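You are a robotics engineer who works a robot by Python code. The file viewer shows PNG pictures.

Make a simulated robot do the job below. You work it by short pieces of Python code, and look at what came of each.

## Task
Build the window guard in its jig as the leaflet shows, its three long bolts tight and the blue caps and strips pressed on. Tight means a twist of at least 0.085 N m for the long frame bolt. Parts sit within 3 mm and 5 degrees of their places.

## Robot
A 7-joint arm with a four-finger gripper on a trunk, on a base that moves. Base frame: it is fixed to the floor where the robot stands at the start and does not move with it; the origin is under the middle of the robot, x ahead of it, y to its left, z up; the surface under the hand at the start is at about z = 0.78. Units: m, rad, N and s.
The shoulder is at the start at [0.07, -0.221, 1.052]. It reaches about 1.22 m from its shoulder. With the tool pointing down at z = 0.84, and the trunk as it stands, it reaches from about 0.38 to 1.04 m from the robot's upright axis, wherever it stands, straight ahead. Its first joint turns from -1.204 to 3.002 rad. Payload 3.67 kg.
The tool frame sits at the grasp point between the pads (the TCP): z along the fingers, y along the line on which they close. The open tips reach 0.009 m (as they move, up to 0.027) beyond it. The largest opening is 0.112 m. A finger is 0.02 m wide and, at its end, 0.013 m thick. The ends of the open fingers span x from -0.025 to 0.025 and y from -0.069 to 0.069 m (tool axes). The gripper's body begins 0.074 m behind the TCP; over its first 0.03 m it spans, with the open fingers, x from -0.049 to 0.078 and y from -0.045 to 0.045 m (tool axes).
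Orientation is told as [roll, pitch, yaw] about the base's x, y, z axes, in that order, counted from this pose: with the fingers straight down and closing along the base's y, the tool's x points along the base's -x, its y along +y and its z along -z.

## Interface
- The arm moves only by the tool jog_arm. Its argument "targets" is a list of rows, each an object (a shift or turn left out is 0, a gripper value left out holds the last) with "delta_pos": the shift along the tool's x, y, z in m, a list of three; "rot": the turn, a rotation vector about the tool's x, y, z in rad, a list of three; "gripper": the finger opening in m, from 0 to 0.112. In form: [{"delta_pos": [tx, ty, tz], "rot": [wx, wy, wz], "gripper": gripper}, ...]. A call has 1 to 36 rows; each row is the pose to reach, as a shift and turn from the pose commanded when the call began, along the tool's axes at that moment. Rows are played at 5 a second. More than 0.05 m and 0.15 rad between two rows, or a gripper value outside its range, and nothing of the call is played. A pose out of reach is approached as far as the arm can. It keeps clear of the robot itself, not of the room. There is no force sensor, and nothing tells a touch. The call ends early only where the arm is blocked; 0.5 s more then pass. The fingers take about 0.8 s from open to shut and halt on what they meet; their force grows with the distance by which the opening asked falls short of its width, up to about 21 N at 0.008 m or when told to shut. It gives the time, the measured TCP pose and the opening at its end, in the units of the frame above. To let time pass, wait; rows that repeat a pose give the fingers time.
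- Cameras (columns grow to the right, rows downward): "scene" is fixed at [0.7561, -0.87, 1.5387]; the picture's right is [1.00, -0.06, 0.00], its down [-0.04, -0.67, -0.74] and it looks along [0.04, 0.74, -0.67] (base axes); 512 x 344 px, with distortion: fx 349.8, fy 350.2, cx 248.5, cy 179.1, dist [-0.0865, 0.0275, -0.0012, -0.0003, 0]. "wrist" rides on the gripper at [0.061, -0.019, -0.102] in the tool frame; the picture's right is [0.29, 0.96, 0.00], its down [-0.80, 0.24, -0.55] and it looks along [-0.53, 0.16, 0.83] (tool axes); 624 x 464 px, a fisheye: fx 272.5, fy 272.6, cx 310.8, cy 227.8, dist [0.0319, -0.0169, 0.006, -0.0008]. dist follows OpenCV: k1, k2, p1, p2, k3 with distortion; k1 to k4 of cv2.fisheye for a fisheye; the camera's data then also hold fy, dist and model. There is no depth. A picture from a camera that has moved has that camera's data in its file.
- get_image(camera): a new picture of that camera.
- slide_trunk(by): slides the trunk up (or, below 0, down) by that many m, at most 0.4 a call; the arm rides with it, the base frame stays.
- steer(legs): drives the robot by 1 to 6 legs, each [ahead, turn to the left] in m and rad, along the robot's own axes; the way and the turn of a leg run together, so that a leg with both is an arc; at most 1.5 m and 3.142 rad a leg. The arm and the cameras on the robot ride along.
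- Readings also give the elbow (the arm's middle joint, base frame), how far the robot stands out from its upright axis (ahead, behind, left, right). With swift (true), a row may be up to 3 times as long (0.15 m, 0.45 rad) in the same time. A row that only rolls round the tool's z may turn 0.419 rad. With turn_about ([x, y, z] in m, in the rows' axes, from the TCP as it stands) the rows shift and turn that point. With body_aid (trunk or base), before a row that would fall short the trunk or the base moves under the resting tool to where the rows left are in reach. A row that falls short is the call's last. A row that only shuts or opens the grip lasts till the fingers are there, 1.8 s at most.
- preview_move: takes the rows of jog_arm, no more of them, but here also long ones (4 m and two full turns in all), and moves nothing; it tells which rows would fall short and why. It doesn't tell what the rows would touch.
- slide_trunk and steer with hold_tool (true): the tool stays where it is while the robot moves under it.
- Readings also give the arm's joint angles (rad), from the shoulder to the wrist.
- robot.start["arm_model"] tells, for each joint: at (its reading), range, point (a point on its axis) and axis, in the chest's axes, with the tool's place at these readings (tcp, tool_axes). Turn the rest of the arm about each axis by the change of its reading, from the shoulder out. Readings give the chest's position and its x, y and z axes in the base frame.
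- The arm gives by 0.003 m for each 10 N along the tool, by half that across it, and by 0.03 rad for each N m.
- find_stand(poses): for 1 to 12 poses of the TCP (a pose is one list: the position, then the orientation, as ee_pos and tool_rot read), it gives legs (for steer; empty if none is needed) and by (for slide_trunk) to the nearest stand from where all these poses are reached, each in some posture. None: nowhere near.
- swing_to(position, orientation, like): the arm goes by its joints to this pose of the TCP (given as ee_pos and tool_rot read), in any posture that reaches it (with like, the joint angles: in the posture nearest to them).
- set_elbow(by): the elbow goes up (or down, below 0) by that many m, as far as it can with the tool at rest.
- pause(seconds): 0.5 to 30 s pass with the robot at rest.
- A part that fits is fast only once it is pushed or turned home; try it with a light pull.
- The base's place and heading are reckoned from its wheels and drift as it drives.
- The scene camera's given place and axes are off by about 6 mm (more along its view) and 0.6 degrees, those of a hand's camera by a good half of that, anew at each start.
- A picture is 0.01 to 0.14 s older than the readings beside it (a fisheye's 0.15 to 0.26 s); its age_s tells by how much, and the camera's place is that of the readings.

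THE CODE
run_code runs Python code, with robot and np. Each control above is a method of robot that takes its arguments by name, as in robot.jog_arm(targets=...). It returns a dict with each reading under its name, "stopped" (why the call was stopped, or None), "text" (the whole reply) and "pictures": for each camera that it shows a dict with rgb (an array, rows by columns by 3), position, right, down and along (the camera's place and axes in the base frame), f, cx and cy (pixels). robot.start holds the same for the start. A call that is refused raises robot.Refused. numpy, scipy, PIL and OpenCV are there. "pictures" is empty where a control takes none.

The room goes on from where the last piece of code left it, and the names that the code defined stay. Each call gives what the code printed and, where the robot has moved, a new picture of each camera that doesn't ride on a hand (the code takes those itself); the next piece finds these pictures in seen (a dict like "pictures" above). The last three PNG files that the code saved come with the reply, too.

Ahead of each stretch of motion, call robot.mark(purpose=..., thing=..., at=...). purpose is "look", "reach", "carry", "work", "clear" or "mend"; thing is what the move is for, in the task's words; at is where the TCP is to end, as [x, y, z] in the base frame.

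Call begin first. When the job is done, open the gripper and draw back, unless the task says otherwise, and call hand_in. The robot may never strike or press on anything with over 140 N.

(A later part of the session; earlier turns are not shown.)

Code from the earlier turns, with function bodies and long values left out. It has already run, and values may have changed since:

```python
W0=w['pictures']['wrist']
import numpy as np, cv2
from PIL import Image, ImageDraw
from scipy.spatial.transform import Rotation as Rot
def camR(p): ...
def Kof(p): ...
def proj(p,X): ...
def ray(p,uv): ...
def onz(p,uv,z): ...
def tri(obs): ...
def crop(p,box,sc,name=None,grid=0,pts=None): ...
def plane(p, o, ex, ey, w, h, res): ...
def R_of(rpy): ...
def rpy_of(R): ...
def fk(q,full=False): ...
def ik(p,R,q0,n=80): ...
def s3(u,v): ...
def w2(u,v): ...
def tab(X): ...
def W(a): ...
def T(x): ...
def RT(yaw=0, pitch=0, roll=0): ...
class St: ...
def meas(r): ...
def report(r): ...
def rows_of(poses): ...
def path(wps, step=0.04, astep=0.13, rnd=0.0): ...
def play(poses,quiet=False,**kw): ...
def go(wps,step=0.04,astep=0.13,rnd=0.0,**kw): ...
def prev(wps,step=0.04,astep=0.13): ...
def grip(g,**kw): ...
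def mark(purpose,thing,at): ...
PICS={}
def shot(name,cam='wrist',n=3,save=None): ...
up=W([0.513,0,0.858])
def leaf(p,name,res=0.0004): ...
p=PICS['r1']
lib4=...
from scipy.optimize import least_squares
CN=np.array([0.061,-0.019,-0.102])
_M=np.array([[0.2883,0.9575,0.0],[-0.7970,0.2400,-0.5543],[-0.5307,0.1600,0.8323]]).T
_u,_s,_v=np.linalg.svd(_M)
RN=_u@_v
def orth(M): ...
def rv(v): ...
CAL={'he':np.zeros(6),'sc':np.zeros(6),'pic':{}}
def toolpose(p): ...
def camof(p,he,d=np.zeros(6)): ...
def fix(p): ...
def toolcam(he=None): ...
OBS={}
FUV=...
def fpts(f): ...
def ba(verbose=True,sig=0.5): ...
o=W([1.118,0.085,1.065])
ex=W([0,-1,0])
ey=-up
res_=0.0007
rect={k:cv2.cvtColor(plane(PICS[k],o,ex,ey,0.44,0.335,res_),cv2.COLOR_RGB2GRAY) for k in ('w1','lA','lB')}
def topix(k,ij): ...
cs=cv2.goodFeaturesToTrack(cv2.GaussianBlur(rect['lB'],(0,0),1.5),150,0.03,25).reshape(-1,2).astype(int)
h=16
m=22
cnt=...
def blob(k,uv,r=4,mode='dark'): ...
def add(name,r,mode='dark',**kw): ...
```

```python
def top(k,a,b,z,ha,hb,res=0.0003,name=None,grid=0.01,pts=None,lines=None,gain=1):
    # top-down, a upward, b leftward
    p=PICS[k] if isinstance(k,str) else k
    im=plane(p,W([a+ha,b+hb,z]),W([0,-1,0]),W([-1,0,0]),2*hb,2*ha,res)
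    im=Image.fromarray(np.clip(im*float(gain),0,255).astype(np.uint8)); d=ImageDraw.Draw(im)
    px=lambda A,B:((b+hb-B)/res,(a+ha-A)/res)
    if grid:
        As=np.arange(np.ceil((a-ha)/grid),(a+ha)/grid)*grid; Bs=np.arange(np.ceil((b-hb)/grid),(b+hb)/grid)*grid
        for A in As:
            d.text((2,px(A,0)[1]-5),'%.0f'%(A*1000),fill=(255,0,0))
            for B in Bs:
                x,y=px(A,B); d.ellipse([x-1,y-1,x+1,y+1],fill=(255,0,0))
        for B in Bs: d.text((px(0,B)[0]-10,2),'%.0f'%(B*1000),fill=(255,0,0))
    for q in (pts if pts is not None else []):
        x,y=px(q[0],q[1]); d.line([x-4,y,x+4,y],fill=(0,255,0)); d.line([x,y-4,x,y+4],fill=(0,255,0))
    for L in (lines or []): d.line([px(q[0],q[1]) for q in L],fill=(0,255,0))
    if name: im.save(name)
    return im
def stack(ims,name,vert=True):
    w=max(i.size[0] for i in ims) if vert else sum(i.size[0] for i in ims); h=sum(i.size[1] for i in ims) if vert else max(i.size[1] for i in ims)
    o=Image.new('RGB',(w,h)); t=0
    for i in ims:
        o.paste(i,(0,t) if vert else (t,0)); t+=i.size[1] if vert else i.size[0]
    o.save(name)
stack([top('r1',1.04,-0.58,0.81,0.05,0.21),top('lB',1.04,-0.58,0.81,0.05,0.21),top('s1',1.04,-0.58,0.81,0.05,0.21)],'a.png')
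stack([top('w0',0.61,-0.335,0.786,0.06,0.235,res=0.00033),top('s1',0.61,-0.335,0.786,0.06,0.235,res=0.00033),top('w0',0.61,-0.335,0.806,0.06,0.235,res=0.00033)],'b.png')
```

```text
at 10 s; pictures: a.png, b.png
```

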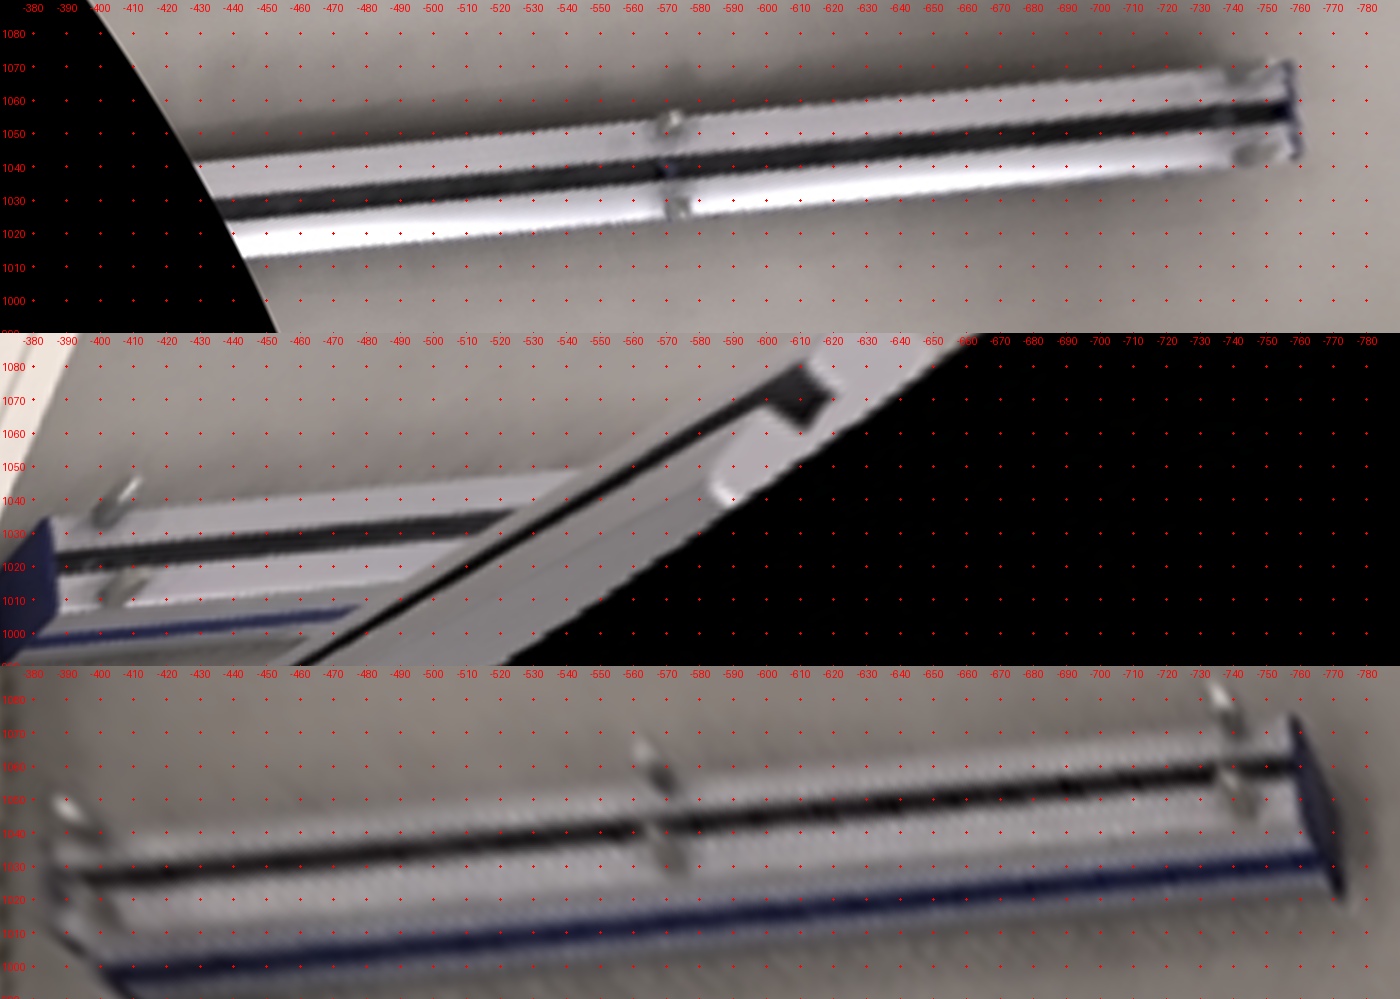

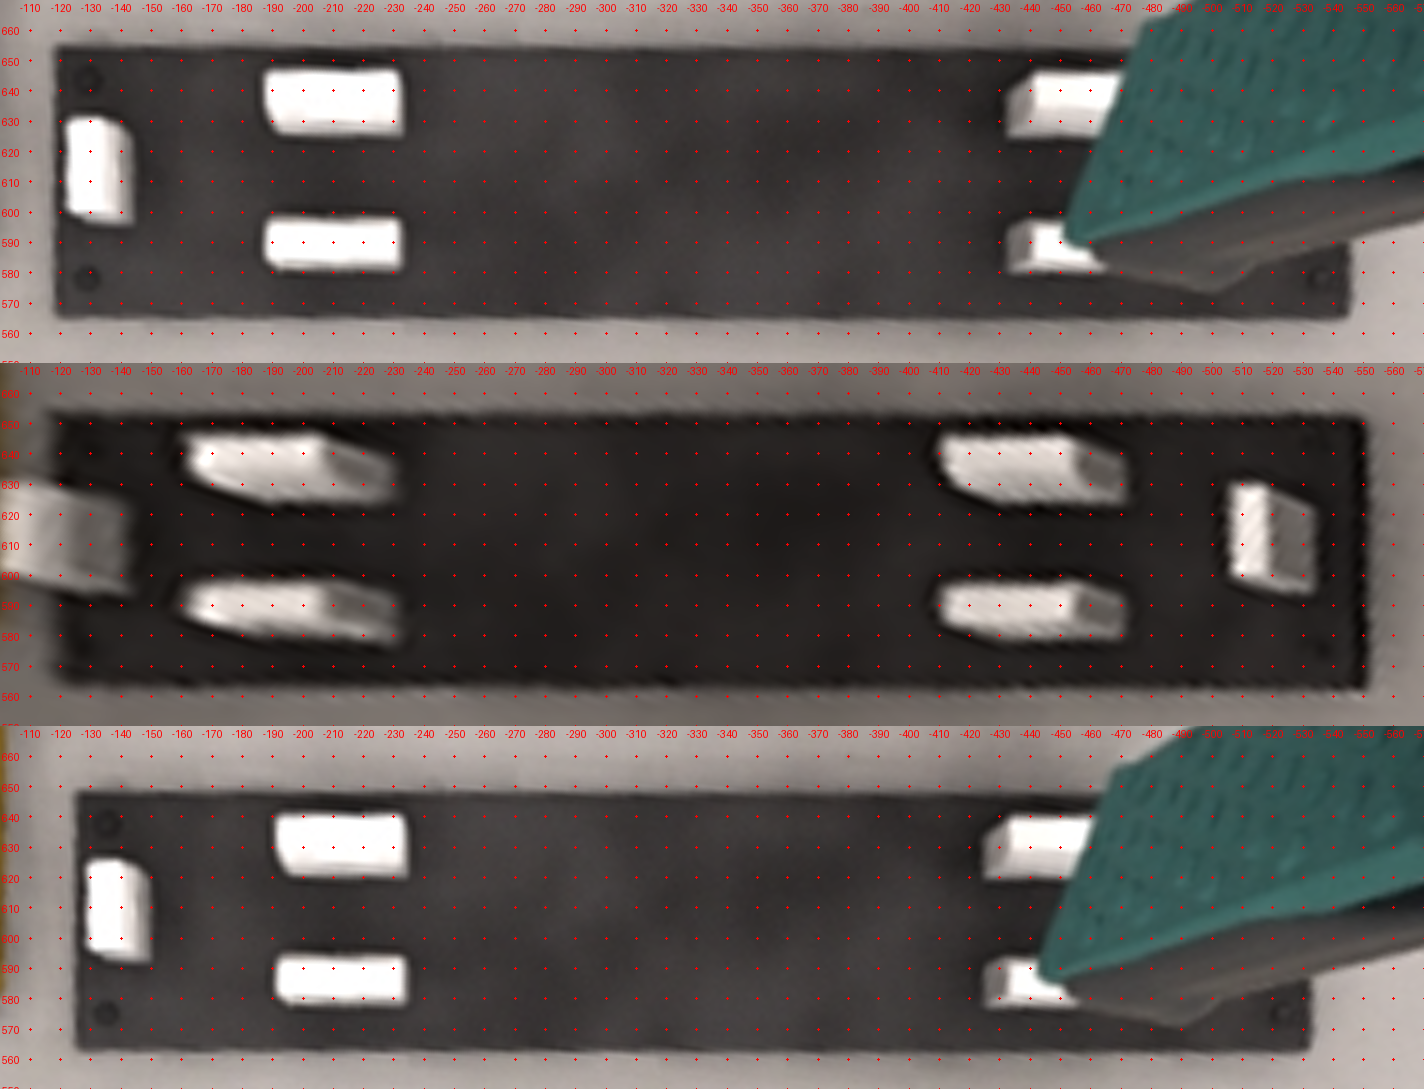

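```python
Rr=RT(-np.pi/2+0.092)
go([([1.039,-0.5705,0.87],Rr,0.06),([1.039,-0.5705,0.814],Rr,0.06,0.025)])
p=shot('r2',save='a.png')
grip(0.0)
p=shot('r3',save='w.png')
```

```text
t 12.8 stop None pos(T) [ 1.039  -0.5701  0.8158] err mm [0.  0.4 1.8] rot err mrad [ 3.5 -4.7  3.8] gap 0.0601 q [2.096, 0.634, 0.354, 1.127, -0.71, -1.084, 1.471] trunk [-0.5, 0.34]
t 13.6 stop None pos(T) [ 1.0377 -0.5692  0.8151] err mm [-1.3  1.3  1.1] rot err mrad [ 3.3 -2.7  3.8] gap 0.0302 q [2.096, 0.634, 0.354, 1.126, -0.709, -1.086, 1.471] trunk [-0.5, 0.34]
at 14 s; pictures: scene, a.png, w.png
```

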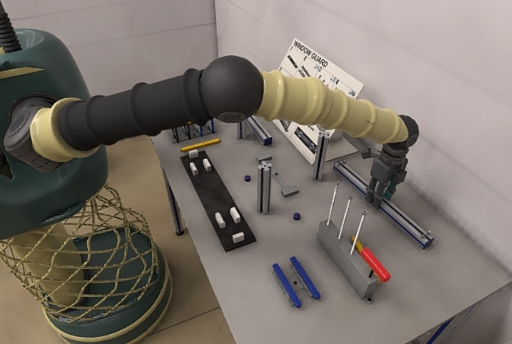

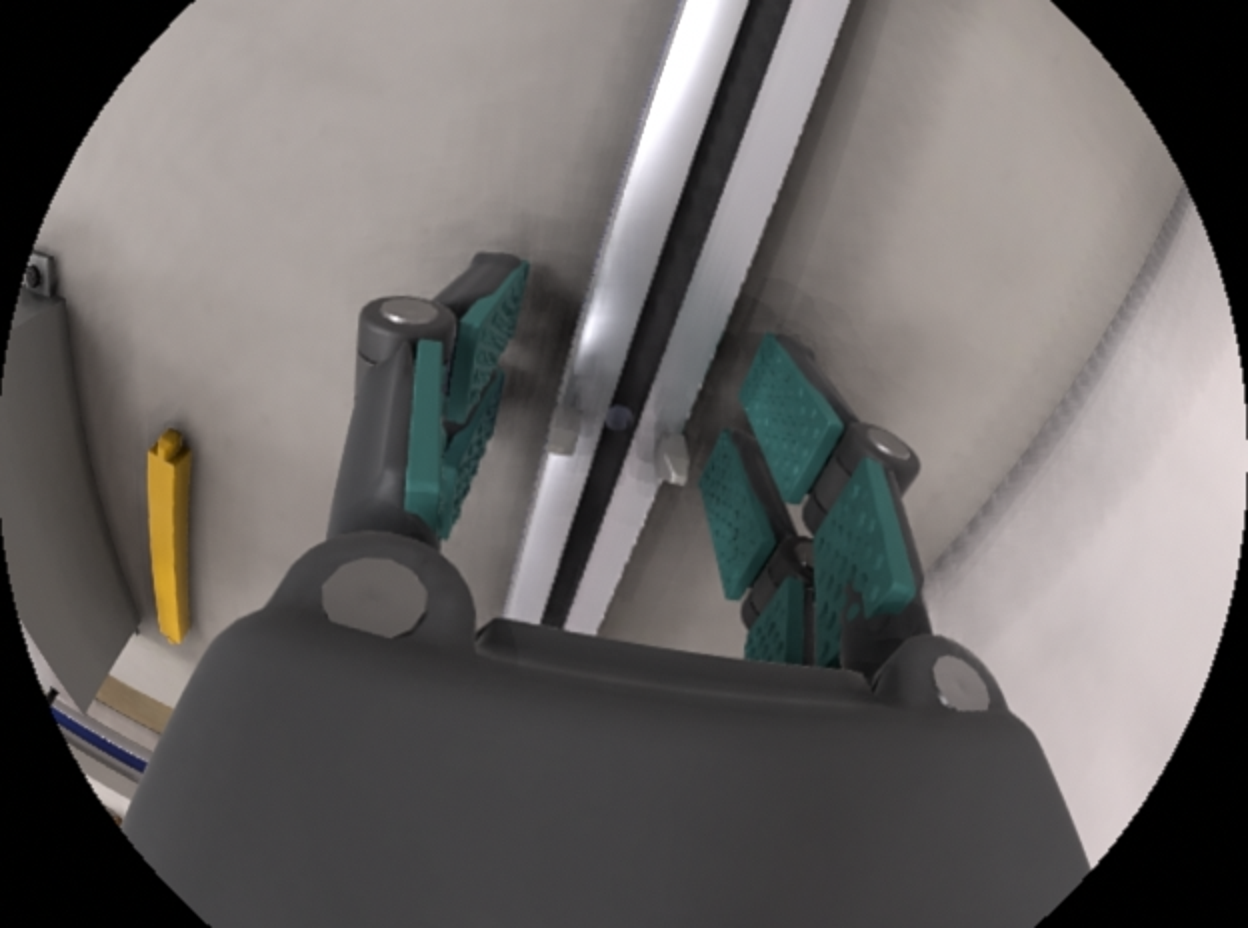

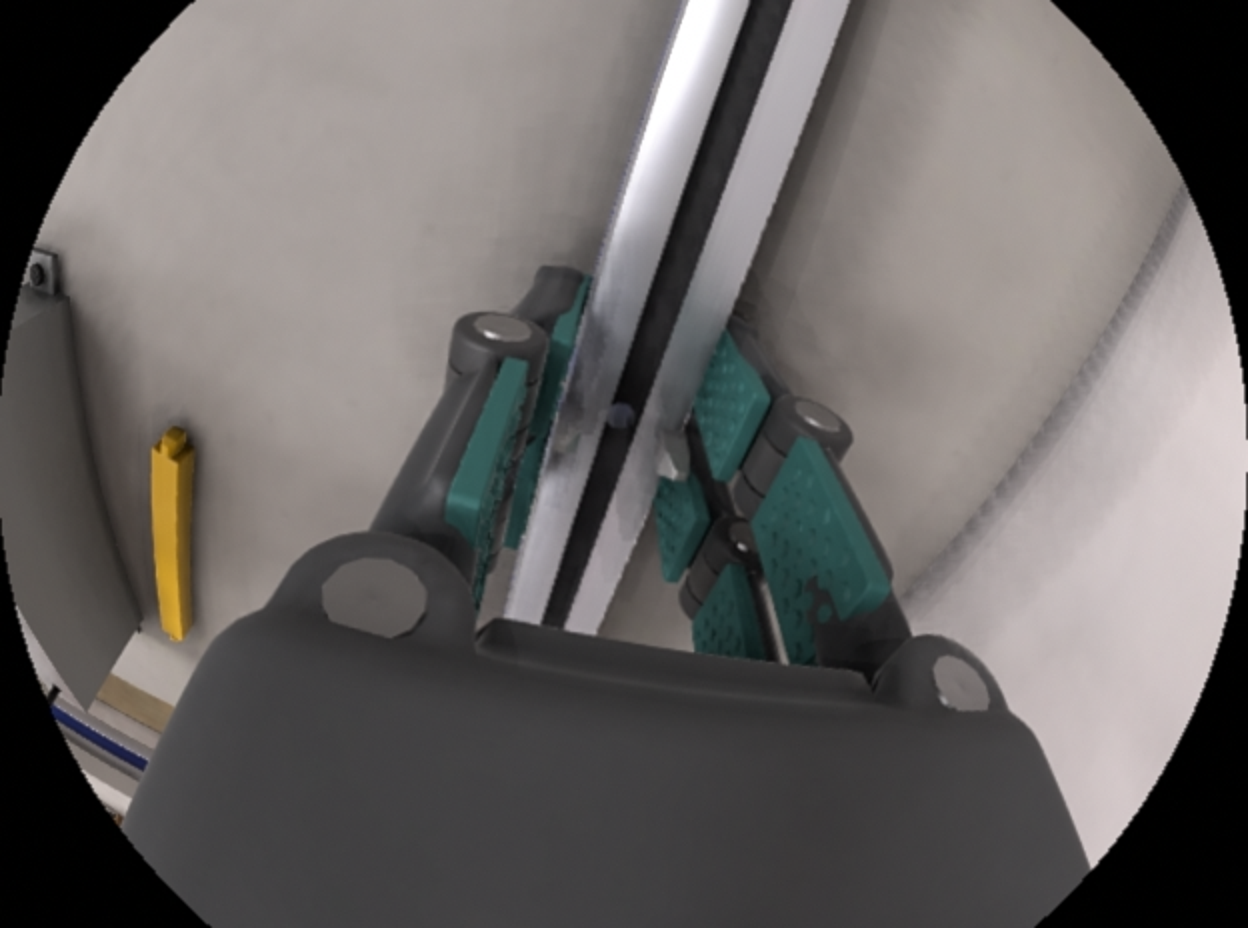

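```python
RJ=RT(-np.pi/2)
JA,JB=0.6095,-0.3325
mark('carry','bottom rail',[JA,JB,0.82])
go([([1.039,-0.5705,0.85],Rr,None,0.02),([1.03,-0.575,1.07],Rr),([0.87,-0.50,1.075],RT(-np.pi/2+0.05)),([0.63,-0.345,1.04],RJ),([JA,JB,0.98],RJ),([JA,JB,0.89],RJ,None,0.03)],rnd=0.012)
p=shot('j1',save='w.png'); shot('s2','scene',6)
stack([top('j1',0.61,-0.335,0.786,0.06,0.235,res=0.00033),top('s2',0.61,-0.335,0.886,0.06,0.235,res=0.00033),top('j1',0.61,-0.335,0.886,0.06,0.235,res=0.00033)],'b.png')
```

```text
t 19.4 stop None pos(T) [ 0.6091 -0.3304  0.8893] err mm [-0.4  2.1 -0.7] rot err mrad [ 0.   4.  -1.2] gap 0.0302 q [2.604, 1.182, 0.585, 2.452, -1.342, -1.326, 2.634] trunk [-0.5, 0.34]
at 19 s; pictures: scene, w.png, b.png
```

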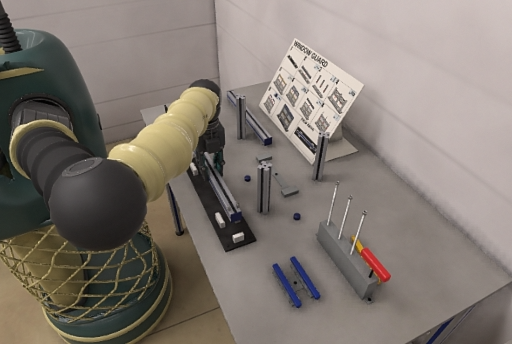

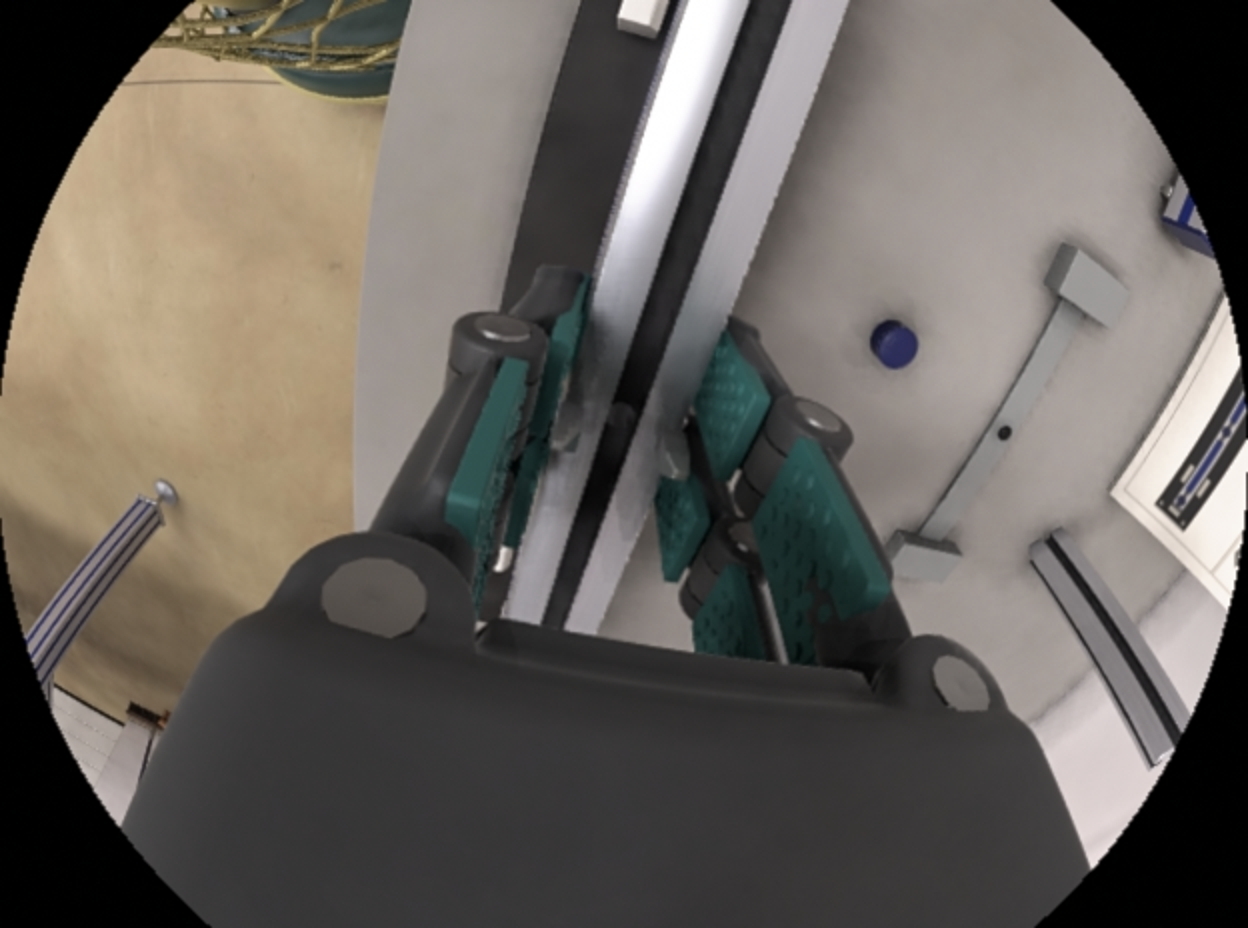

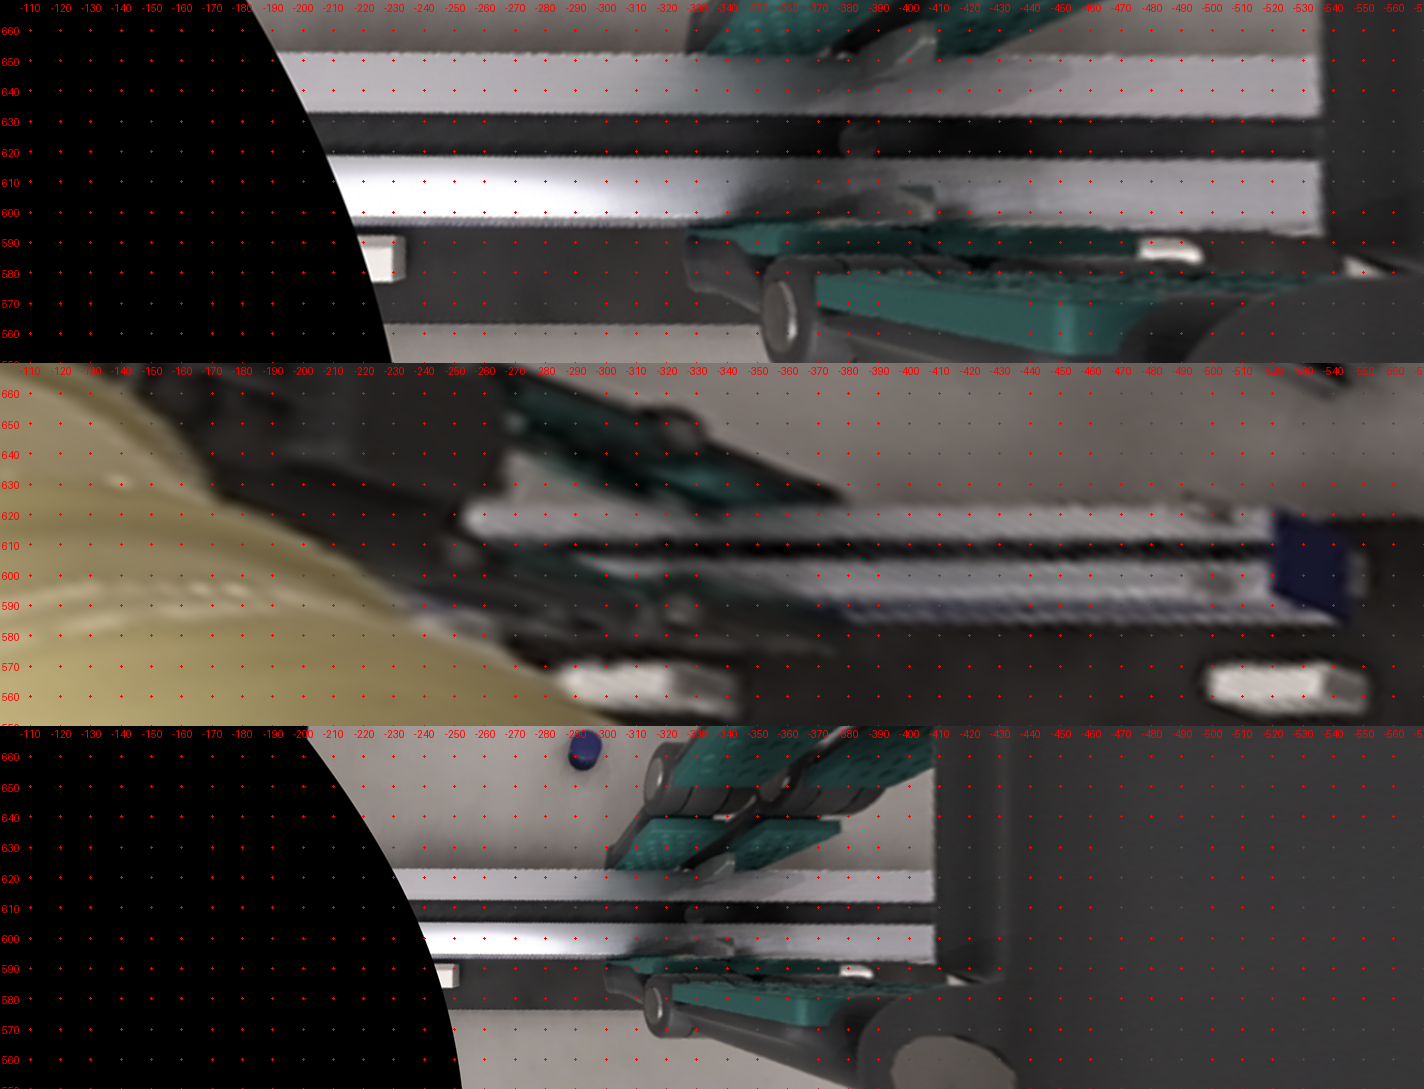

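```python
go([([JA,JB-0.001,0.848],RJ,None,0.025)])
p=shot('j2',save='w.png'); shot('s3','scene',8)
stack([top('j2',0.61,-0.30,0.786,0.06,0.11,res=0.00016),top('j2',0.61,-0.30,0.843,0.03,0.11,res=0.00016)],'b.png')
crop(PICS['s3'],(195,190,275,260),12,'c.png',grid=10)
```

```text
t 20.1 stop None pos(T) [ 0.6086 -0.3328  0.8497] err mm [-0.9  0.7  1.7] rot err mrad [ 0.   6.  -2.2] gap 0.0302 q [2.545, 1.173, 0.534, 2.459, -1.431, -1.26, 2.653] trunk [-0.5, 0.34]
at 20 s; pictures: scene, w.png, b.png, c.png
```

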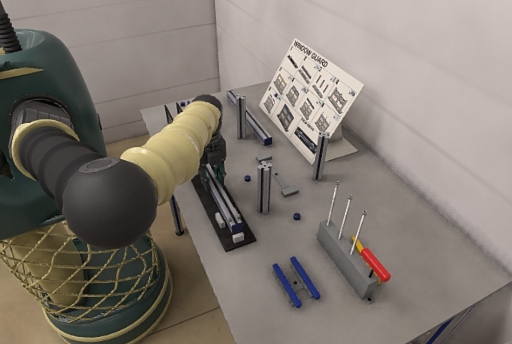

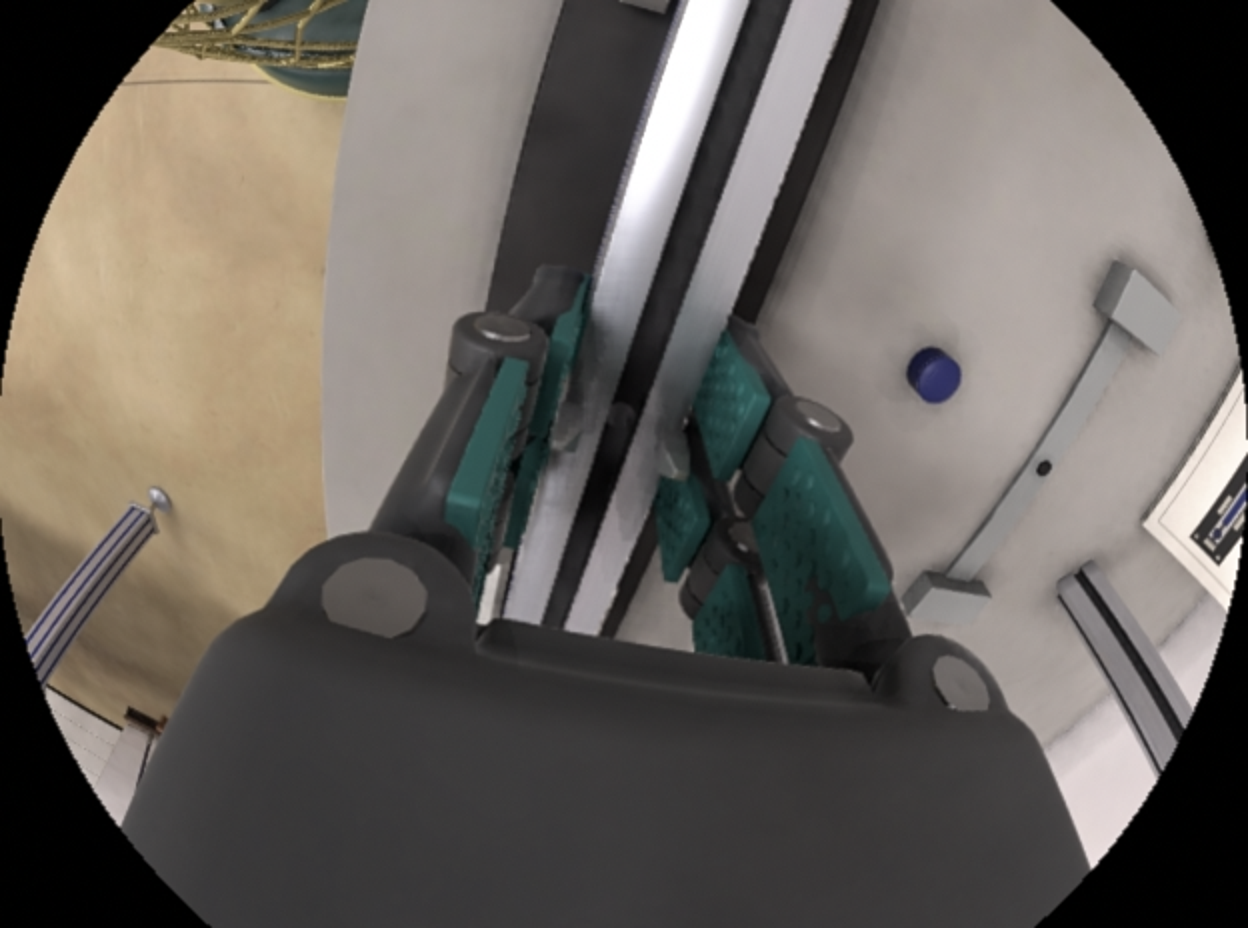

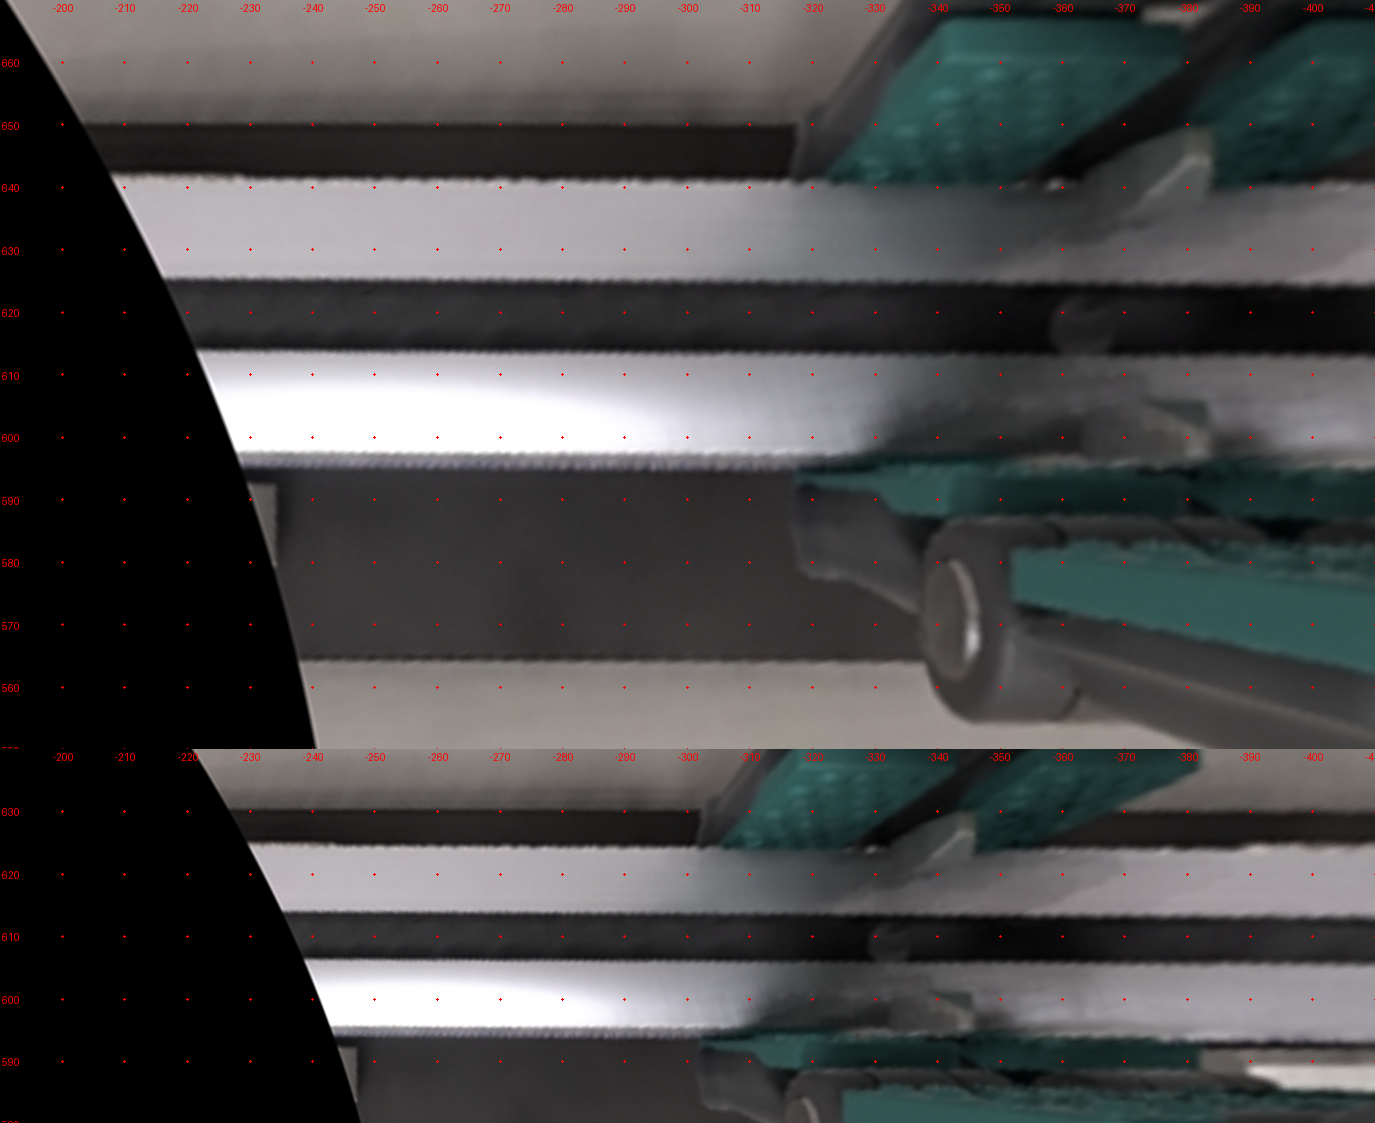

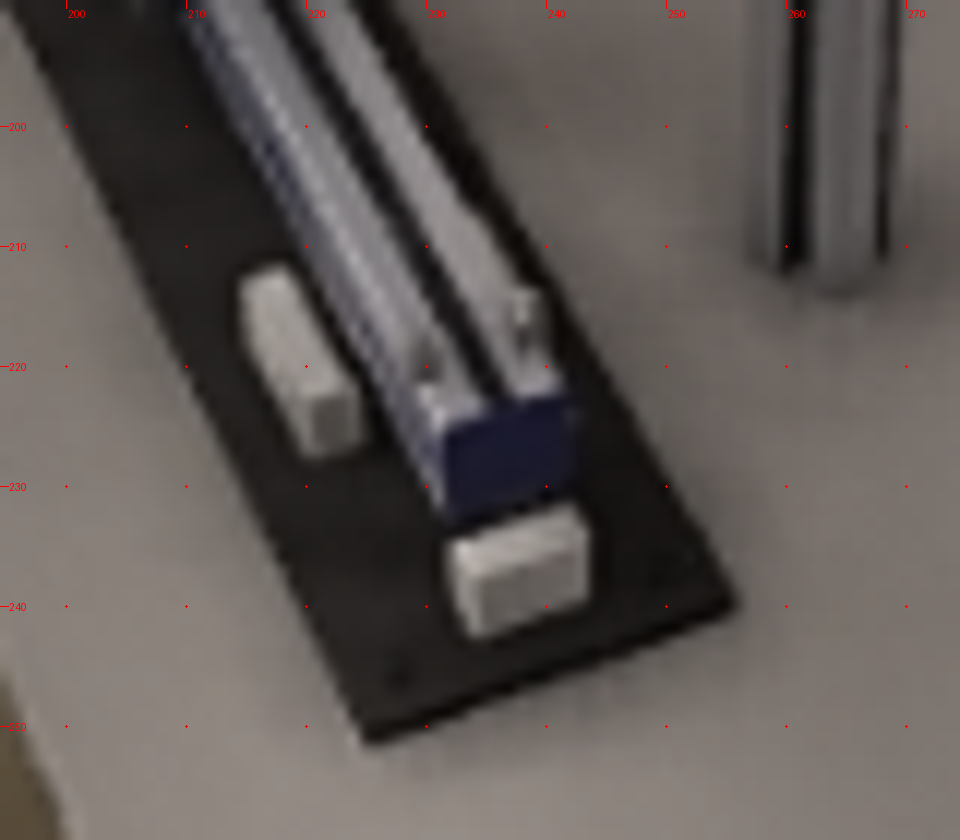

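```python
add('restscrew',6,j1=w2(1005,433),j2=w2(1044,468))
add('cap1',16,'cap',j1=w2(894,344),j2=w2(934,375))
add('holdscrew',5,r2=w2(33,274))
add('leafBR',0,j1=w2(1112,494),j2=w2(1143,523),w0=(290.8,282.7),s1=(312,164.3))
add('foot',0,j1=w2(166,491),j2=w2(159,499)); del OBS['foot']
ba()
crop(PICS['j2'],(430,110,610,330),5,'a.png',grid=10)
crop(PICS['j1'],(420,110,600,330),5,'b.png',grid=10)
crop(PICS['r3'],(255,180,375,260),10,'c.png',grid=10)
```

```text
he [-0.8135  0.2121 -2.1774 -7.4515 -0.5484  4.9   ] +- [0.5267 0.3771 0.8896 1.9683 2.7406 1.5137] 
sc [ -5.9882   5.8814  -0.3096 -10.6308   2.2764  -3.4264] f [25.1345  4.8271 56.595   8.3737] fres [-0.3  0.5  0.  -0.2  0.1  0.4  0.2  0.1 -0.2 -0.7  0.1  0.2  0.  -0.5 -0.   0. ]
j1 3 rms 0.47 [-0.1  0.2 -0.6 -0.3  1.2  0.2] []
j2 3 rms 0.31 [ 0.7 -0.2  1.5  0.4 -1.7 -0.6] []
lA 40 rms 0.19 [-3.8 -0.8 -0.9 -0.8  0.9  0.1] []
lB 48 rms 0.17 [ 1.6  0.3  0.7  1.1 -0.3 -1.2] []
r1 4 rms 0.28 [ 0.4 -0.4 -0.2 -0.4 -0.6  0.5] []
r2 1 rms 0.23 [-0.2  0.5 -0.3  0.2 -0.2 -0.6] []
s1 14 rms 0.34 [0.] []
w0 11 rms 0.3 [-0.1 -0.2 -2.2  2.7 -3.9  1.7] []
w1 45 rms 0.18 [-0.4  0.4  0.2 -0.   0.2 -0.1] []
restscrew [ 0.8242 -0.3338  0.781 ]
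cap1 [ 0.7314 -0.3141  0.7799]
cap2 [ 0.7928 -0.5194  0.7822]
cap3 [0.6728 0.2263 0.7827]
rackscrew [ 0.6473 -0.0099  0.7812]
holdscrew [ 0.8177 -0.6005  0.7842]
jigscrewFL [ 0.6412 -0.1293  0.7841]
jigFL [ 0.6526 -0.1175  0.7829]
postM [ 0.7176 -0.4544  0.9479]
postL [ 0.8067 -0.0927  0.9463]
pane2L [0.7163 0.1153 0.8531]
pane2R [ 0.7162 -0.0359  0.8536]
mesh1L [0.5795 0.1149 0.8583]
railend [ 1.0741 -0.7608  0.8047]
railend2 [ 1.0429 -0.7679  0.7997]
railpinLF [ 1.0372 -0.4034  0.8188]
leafBR [ 0.9573 -0.3417  0.7809]
at 20 s; pictures: a.png, b.png, c.png
```

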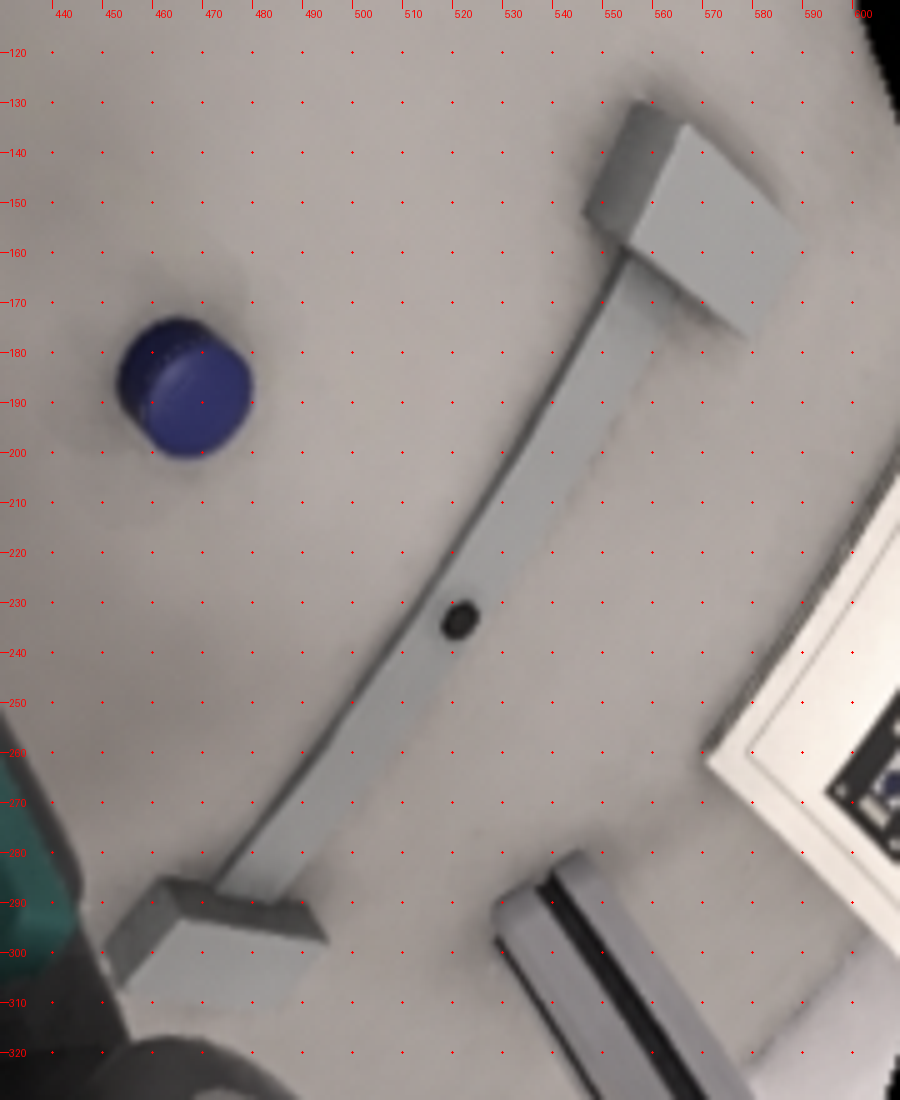

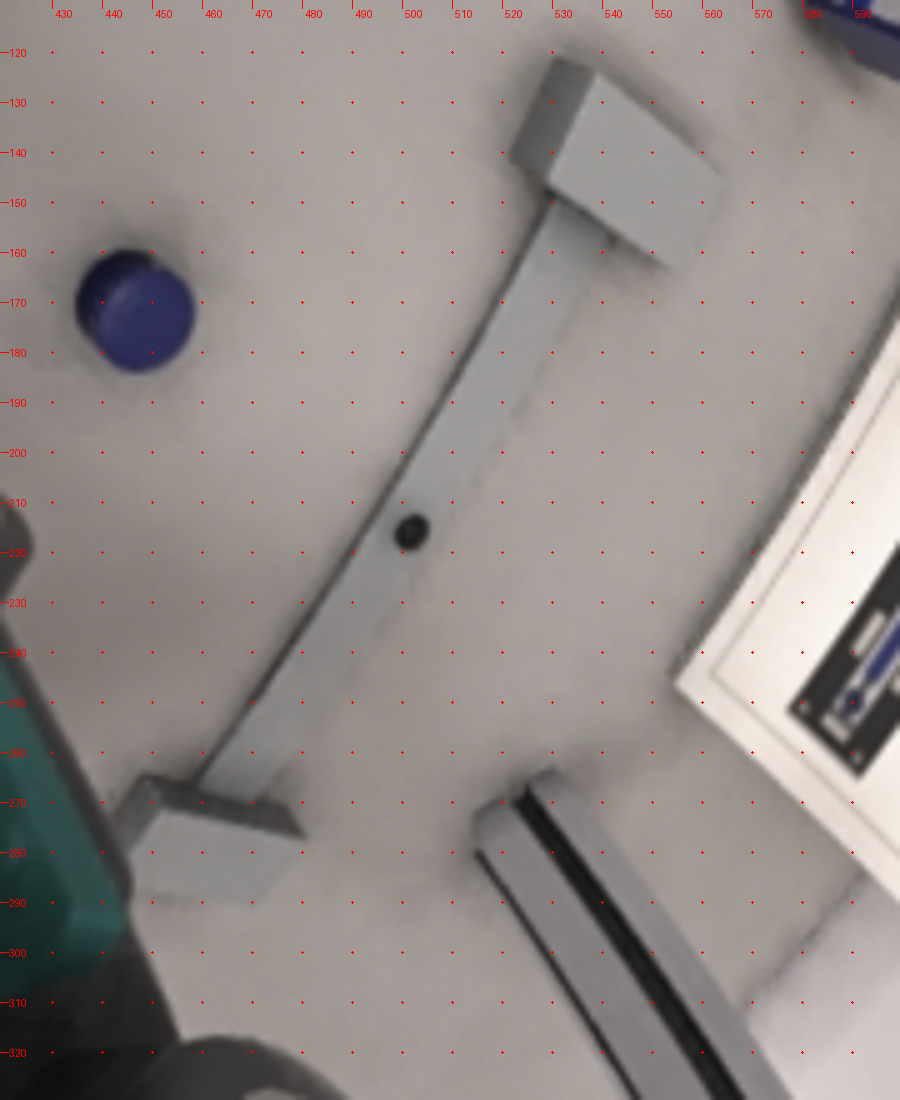

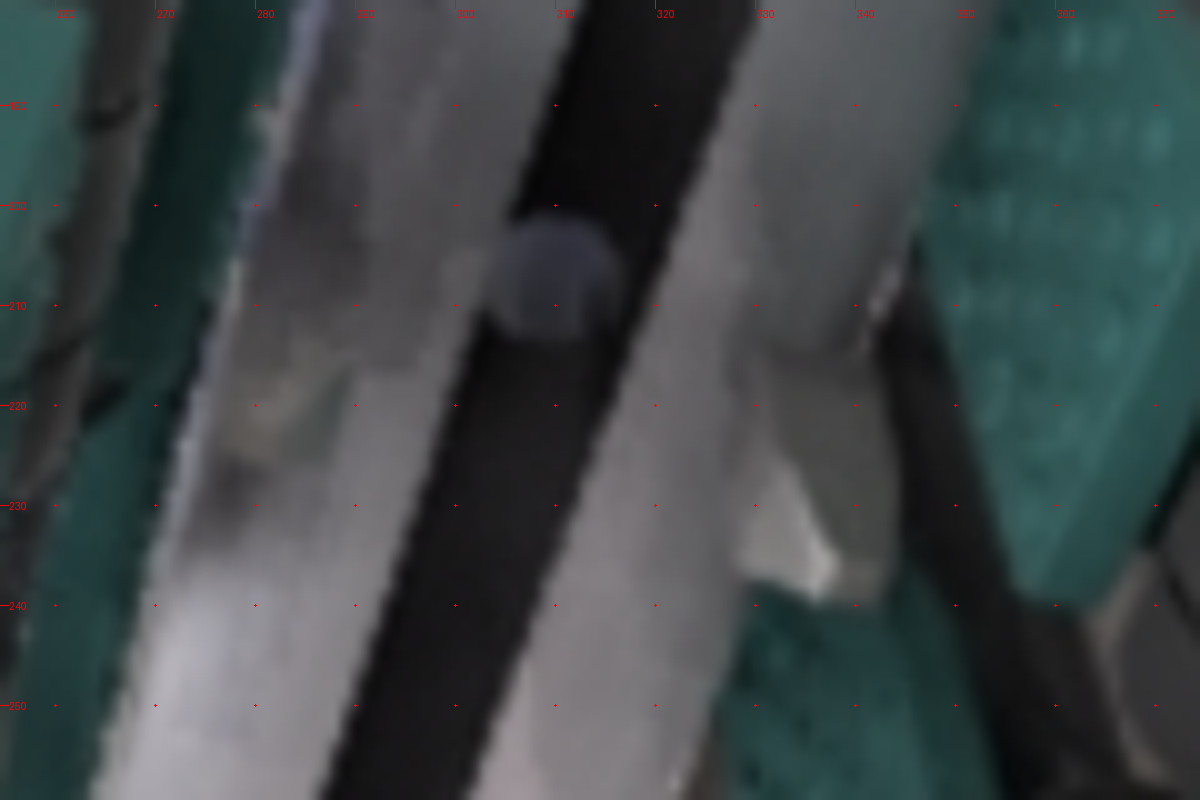

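```python
lib5=r'''
from scipy.ndimage import map_coordinates, gaussian_filter1d
def gray(p,ch=None):
    g=p['rgb'].astype(float)
    return g.mean(2) if ch is None else g@np.array(ch,float)
def edge(p,A,B,n=20,sr=4,sign=0,ch=None,world=True,ming=3):
    # sub-pixel edge points near the projected segment A-B
    p=PICS[p] if isinstance(p,str) else p
    A=np.array(A,float);B=np.array(B,float); f=W if world else (lambda x:x)
    g=gray(p,ch); s=np.linspace(0,1,n)[:,None]; uv=proj(p,f(A+(B-A)*s)); t=proj(p,f(A+(B-A)*(s+1e-3)))-uv; t/=np.linalg.norm(t,axis=1)[:,None]; nn=np.c_[-t[:,1],t[:,0]]
    o=np.arange(-sr-1,sr+1.01,0.1); out=[]
    for u,tt,k in zip(uv,t,nn):
        if not(2<u[0]<g.shape[1]-3 and 2<u[1]<g.shape[0]-3): continue
        pr=np.mean([map_coordinates(g,[u[1]+o*k[1]+j*tt[1],u[0]+o*k[0]+j*tt[0]],order=1) for j in (-1.5,-.75,0,.75,1.5)],0)
        d=gaussian_filter1d(pr,6,order=1)*10; d=np.abs(d) if sign==0 else d*sign
        i=10+np.argmax(d[10:-10])
        if d[i]>ming and 10<i<len(o)-11: out.append(u+o[i]*k)
    return np.array(out)
def eline(p,A,B,**kw):
    # edge back-projected on the plane z=A[2]; robust line: returns mid point, angle and rms
    p=PICS[p] if isinstance(p,str) else p
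    uv=edge(p,A,B,**kw)
    if len(uv)<3: return None
    X=T(onz(p,uv,A[2]))[:,:2]; A2=np.array(A[:2]);B2=np.array(B[:2]); d=(B2-A2)/np.linalg.norm(B2-A2); nn=np.array([-d[1],d[0]]); m=(A2+B2)/2
    s=(X-m)@d; e=(X-m)@nn
    r=least_squares(lambda x:(x[0]+x[1]*s-e)/0.0001,[np.median(e),0],loss='soft_l1')
    return np.round(np.r_[(m+nn*r.x[0])*1000,r.x[1]*1000,np.median(np.abs(r.fun))*0.1,len(uv)],2)
'''
open('lib5.py','w').write(lib5); exec(lib5)
ZT=0.776; ZP=0.782
print('j2 plate front',eline('j2',[0.564,-0.245,ZP],[0.564,-0.335,ZP]),'back',eline('j2',[0.651,-0.22,ZP],[0.651,-0.31,ZP]))
print('j1 plate front',eline('j1',[0.563,-0.24,ZP],[0.563,-0.345,ZP]))
print('w0 plate front',eline('w0',[0.564,-0.13,ZP],[0.564,-0.45,ZP]),'back',eline('w0',[0.652,-0.13,ZP],[0.652,-0.42,ZP]),'left',eline('w0',[0.57,-0.117,ZP],[0.645,-0.117,ZP]),'right',eline('w0',[0.567,-0.549,ZP],[0.585,-0.549,ZP],n=5))
for z in (0.843,0.840):
    print(z,[eline('j2',[a,-0.245,z],[a,-0.30,z],sr=2.5) for a in (0.5957,0.6065,0.6138,0.625)])
for z in (0.81,0.806):
    print(z,[eline('r2',[1.039+a-0.092*0.085,-0.485,z],[1.039+a-0.092*0.02,-0.55,z],sr=3) for a in (-0.0145,-0.004,0.004,0.015)])
    print(z,[eline('r1',[1.039+a-0.092*0.085,-0.485,z],[1.039+a-0.092*0.02,-0.55,z],sr=2) for a in (-0.0145,-0.004,0.004,0.015)])
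stack([top('w0',0.61,-0.335,ZP,0.055,0.235,res=0.00033),top('s1',0.61,-0.335,ZP,0.055,0.235,res=0.00033),top('s3',0.61,-0.335,0.841,0.055,0.235,res=0.00033)],'b.png')
```

```text
j2 plate front [ 564.17 -290.     -2.8     0.03   20.  ] back [ 653.14 -265.     -4.17    0.03   20.  ]
j1 plate front [ 562.55 -292.5    -3.46    0.04   20.  ]
w0 plate front [ 562.93 -290.     -1.22    0.12   20.  ] back [ 653.63 -275.     -0.99    0.13   20.  ] left [ 607.5  -117.45  -10.18    0.62   20.  ] right [ 576.   -548.28  -14.55    0.07    5.  ]
0.843 [array([ 596.26, -272.5 ,   -5.25,    0.02,   20.  ]), array([ 607.07, -272.5 ,   -6.19,    0.03,   20.  ]), array([ 614.78, -272.5 ,   -3.82,    0.02,   12.  ]), array([ 625.59, -272.5 ,   -5.6 ,    0.03,   20.  ])]
0.84 [array([ 596.37, -272.5 ,   -5.57,    0.02,   20.  ]), array([ 607.41, -272.5 ,   -2.39,    0.02,   13.  ]), None, None]
0.81 [array([1020.09, -517.46,    1.63,    0.04,   20.  ]), array([1030.87, -517.44,   -0.94,    0.02,   20.  ]), array([1038.64, -517.46,   -0.56,    0.02,   20.  ]), array([1049.3 , -517.49,   -1.37,    0.04,   20.  ])]
0.81 [array([1020.23, -517.45,    3.44,    0.04,   20.  ]), array([1031.35, -517.39,    0.2 ,    0.03,   20.  ]), array([1038.79, -517.44,    1.24,    0.06,   20.  ]), array([1049.98, -517.43,    1.49,    0.05,   20.  ])]
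0.806 [array([1020.26, -517.45,    1.29,    0.04,   20.  ]), array([1031.34, -517.39,    1.02,    0.02,   11.  ]), array([1039.38, -517.39,    1.31,    0.01,    9.  ]), array([1050.42, -517.38,    1.03,    0.02,   11.  ])]
0.806 [array([1020.34, -517.44,    3.76,    0.03,   20.  ]), array([1031.61, -517.37,    0.39,    0.05,   20.  ]), array([1039.19, -517.41,    1.87,    0.05,   20.  ]), array([1050.52, -517.38,    0.97,    0.05,   20.  ])]
at 20 s; pictures: b.png
```

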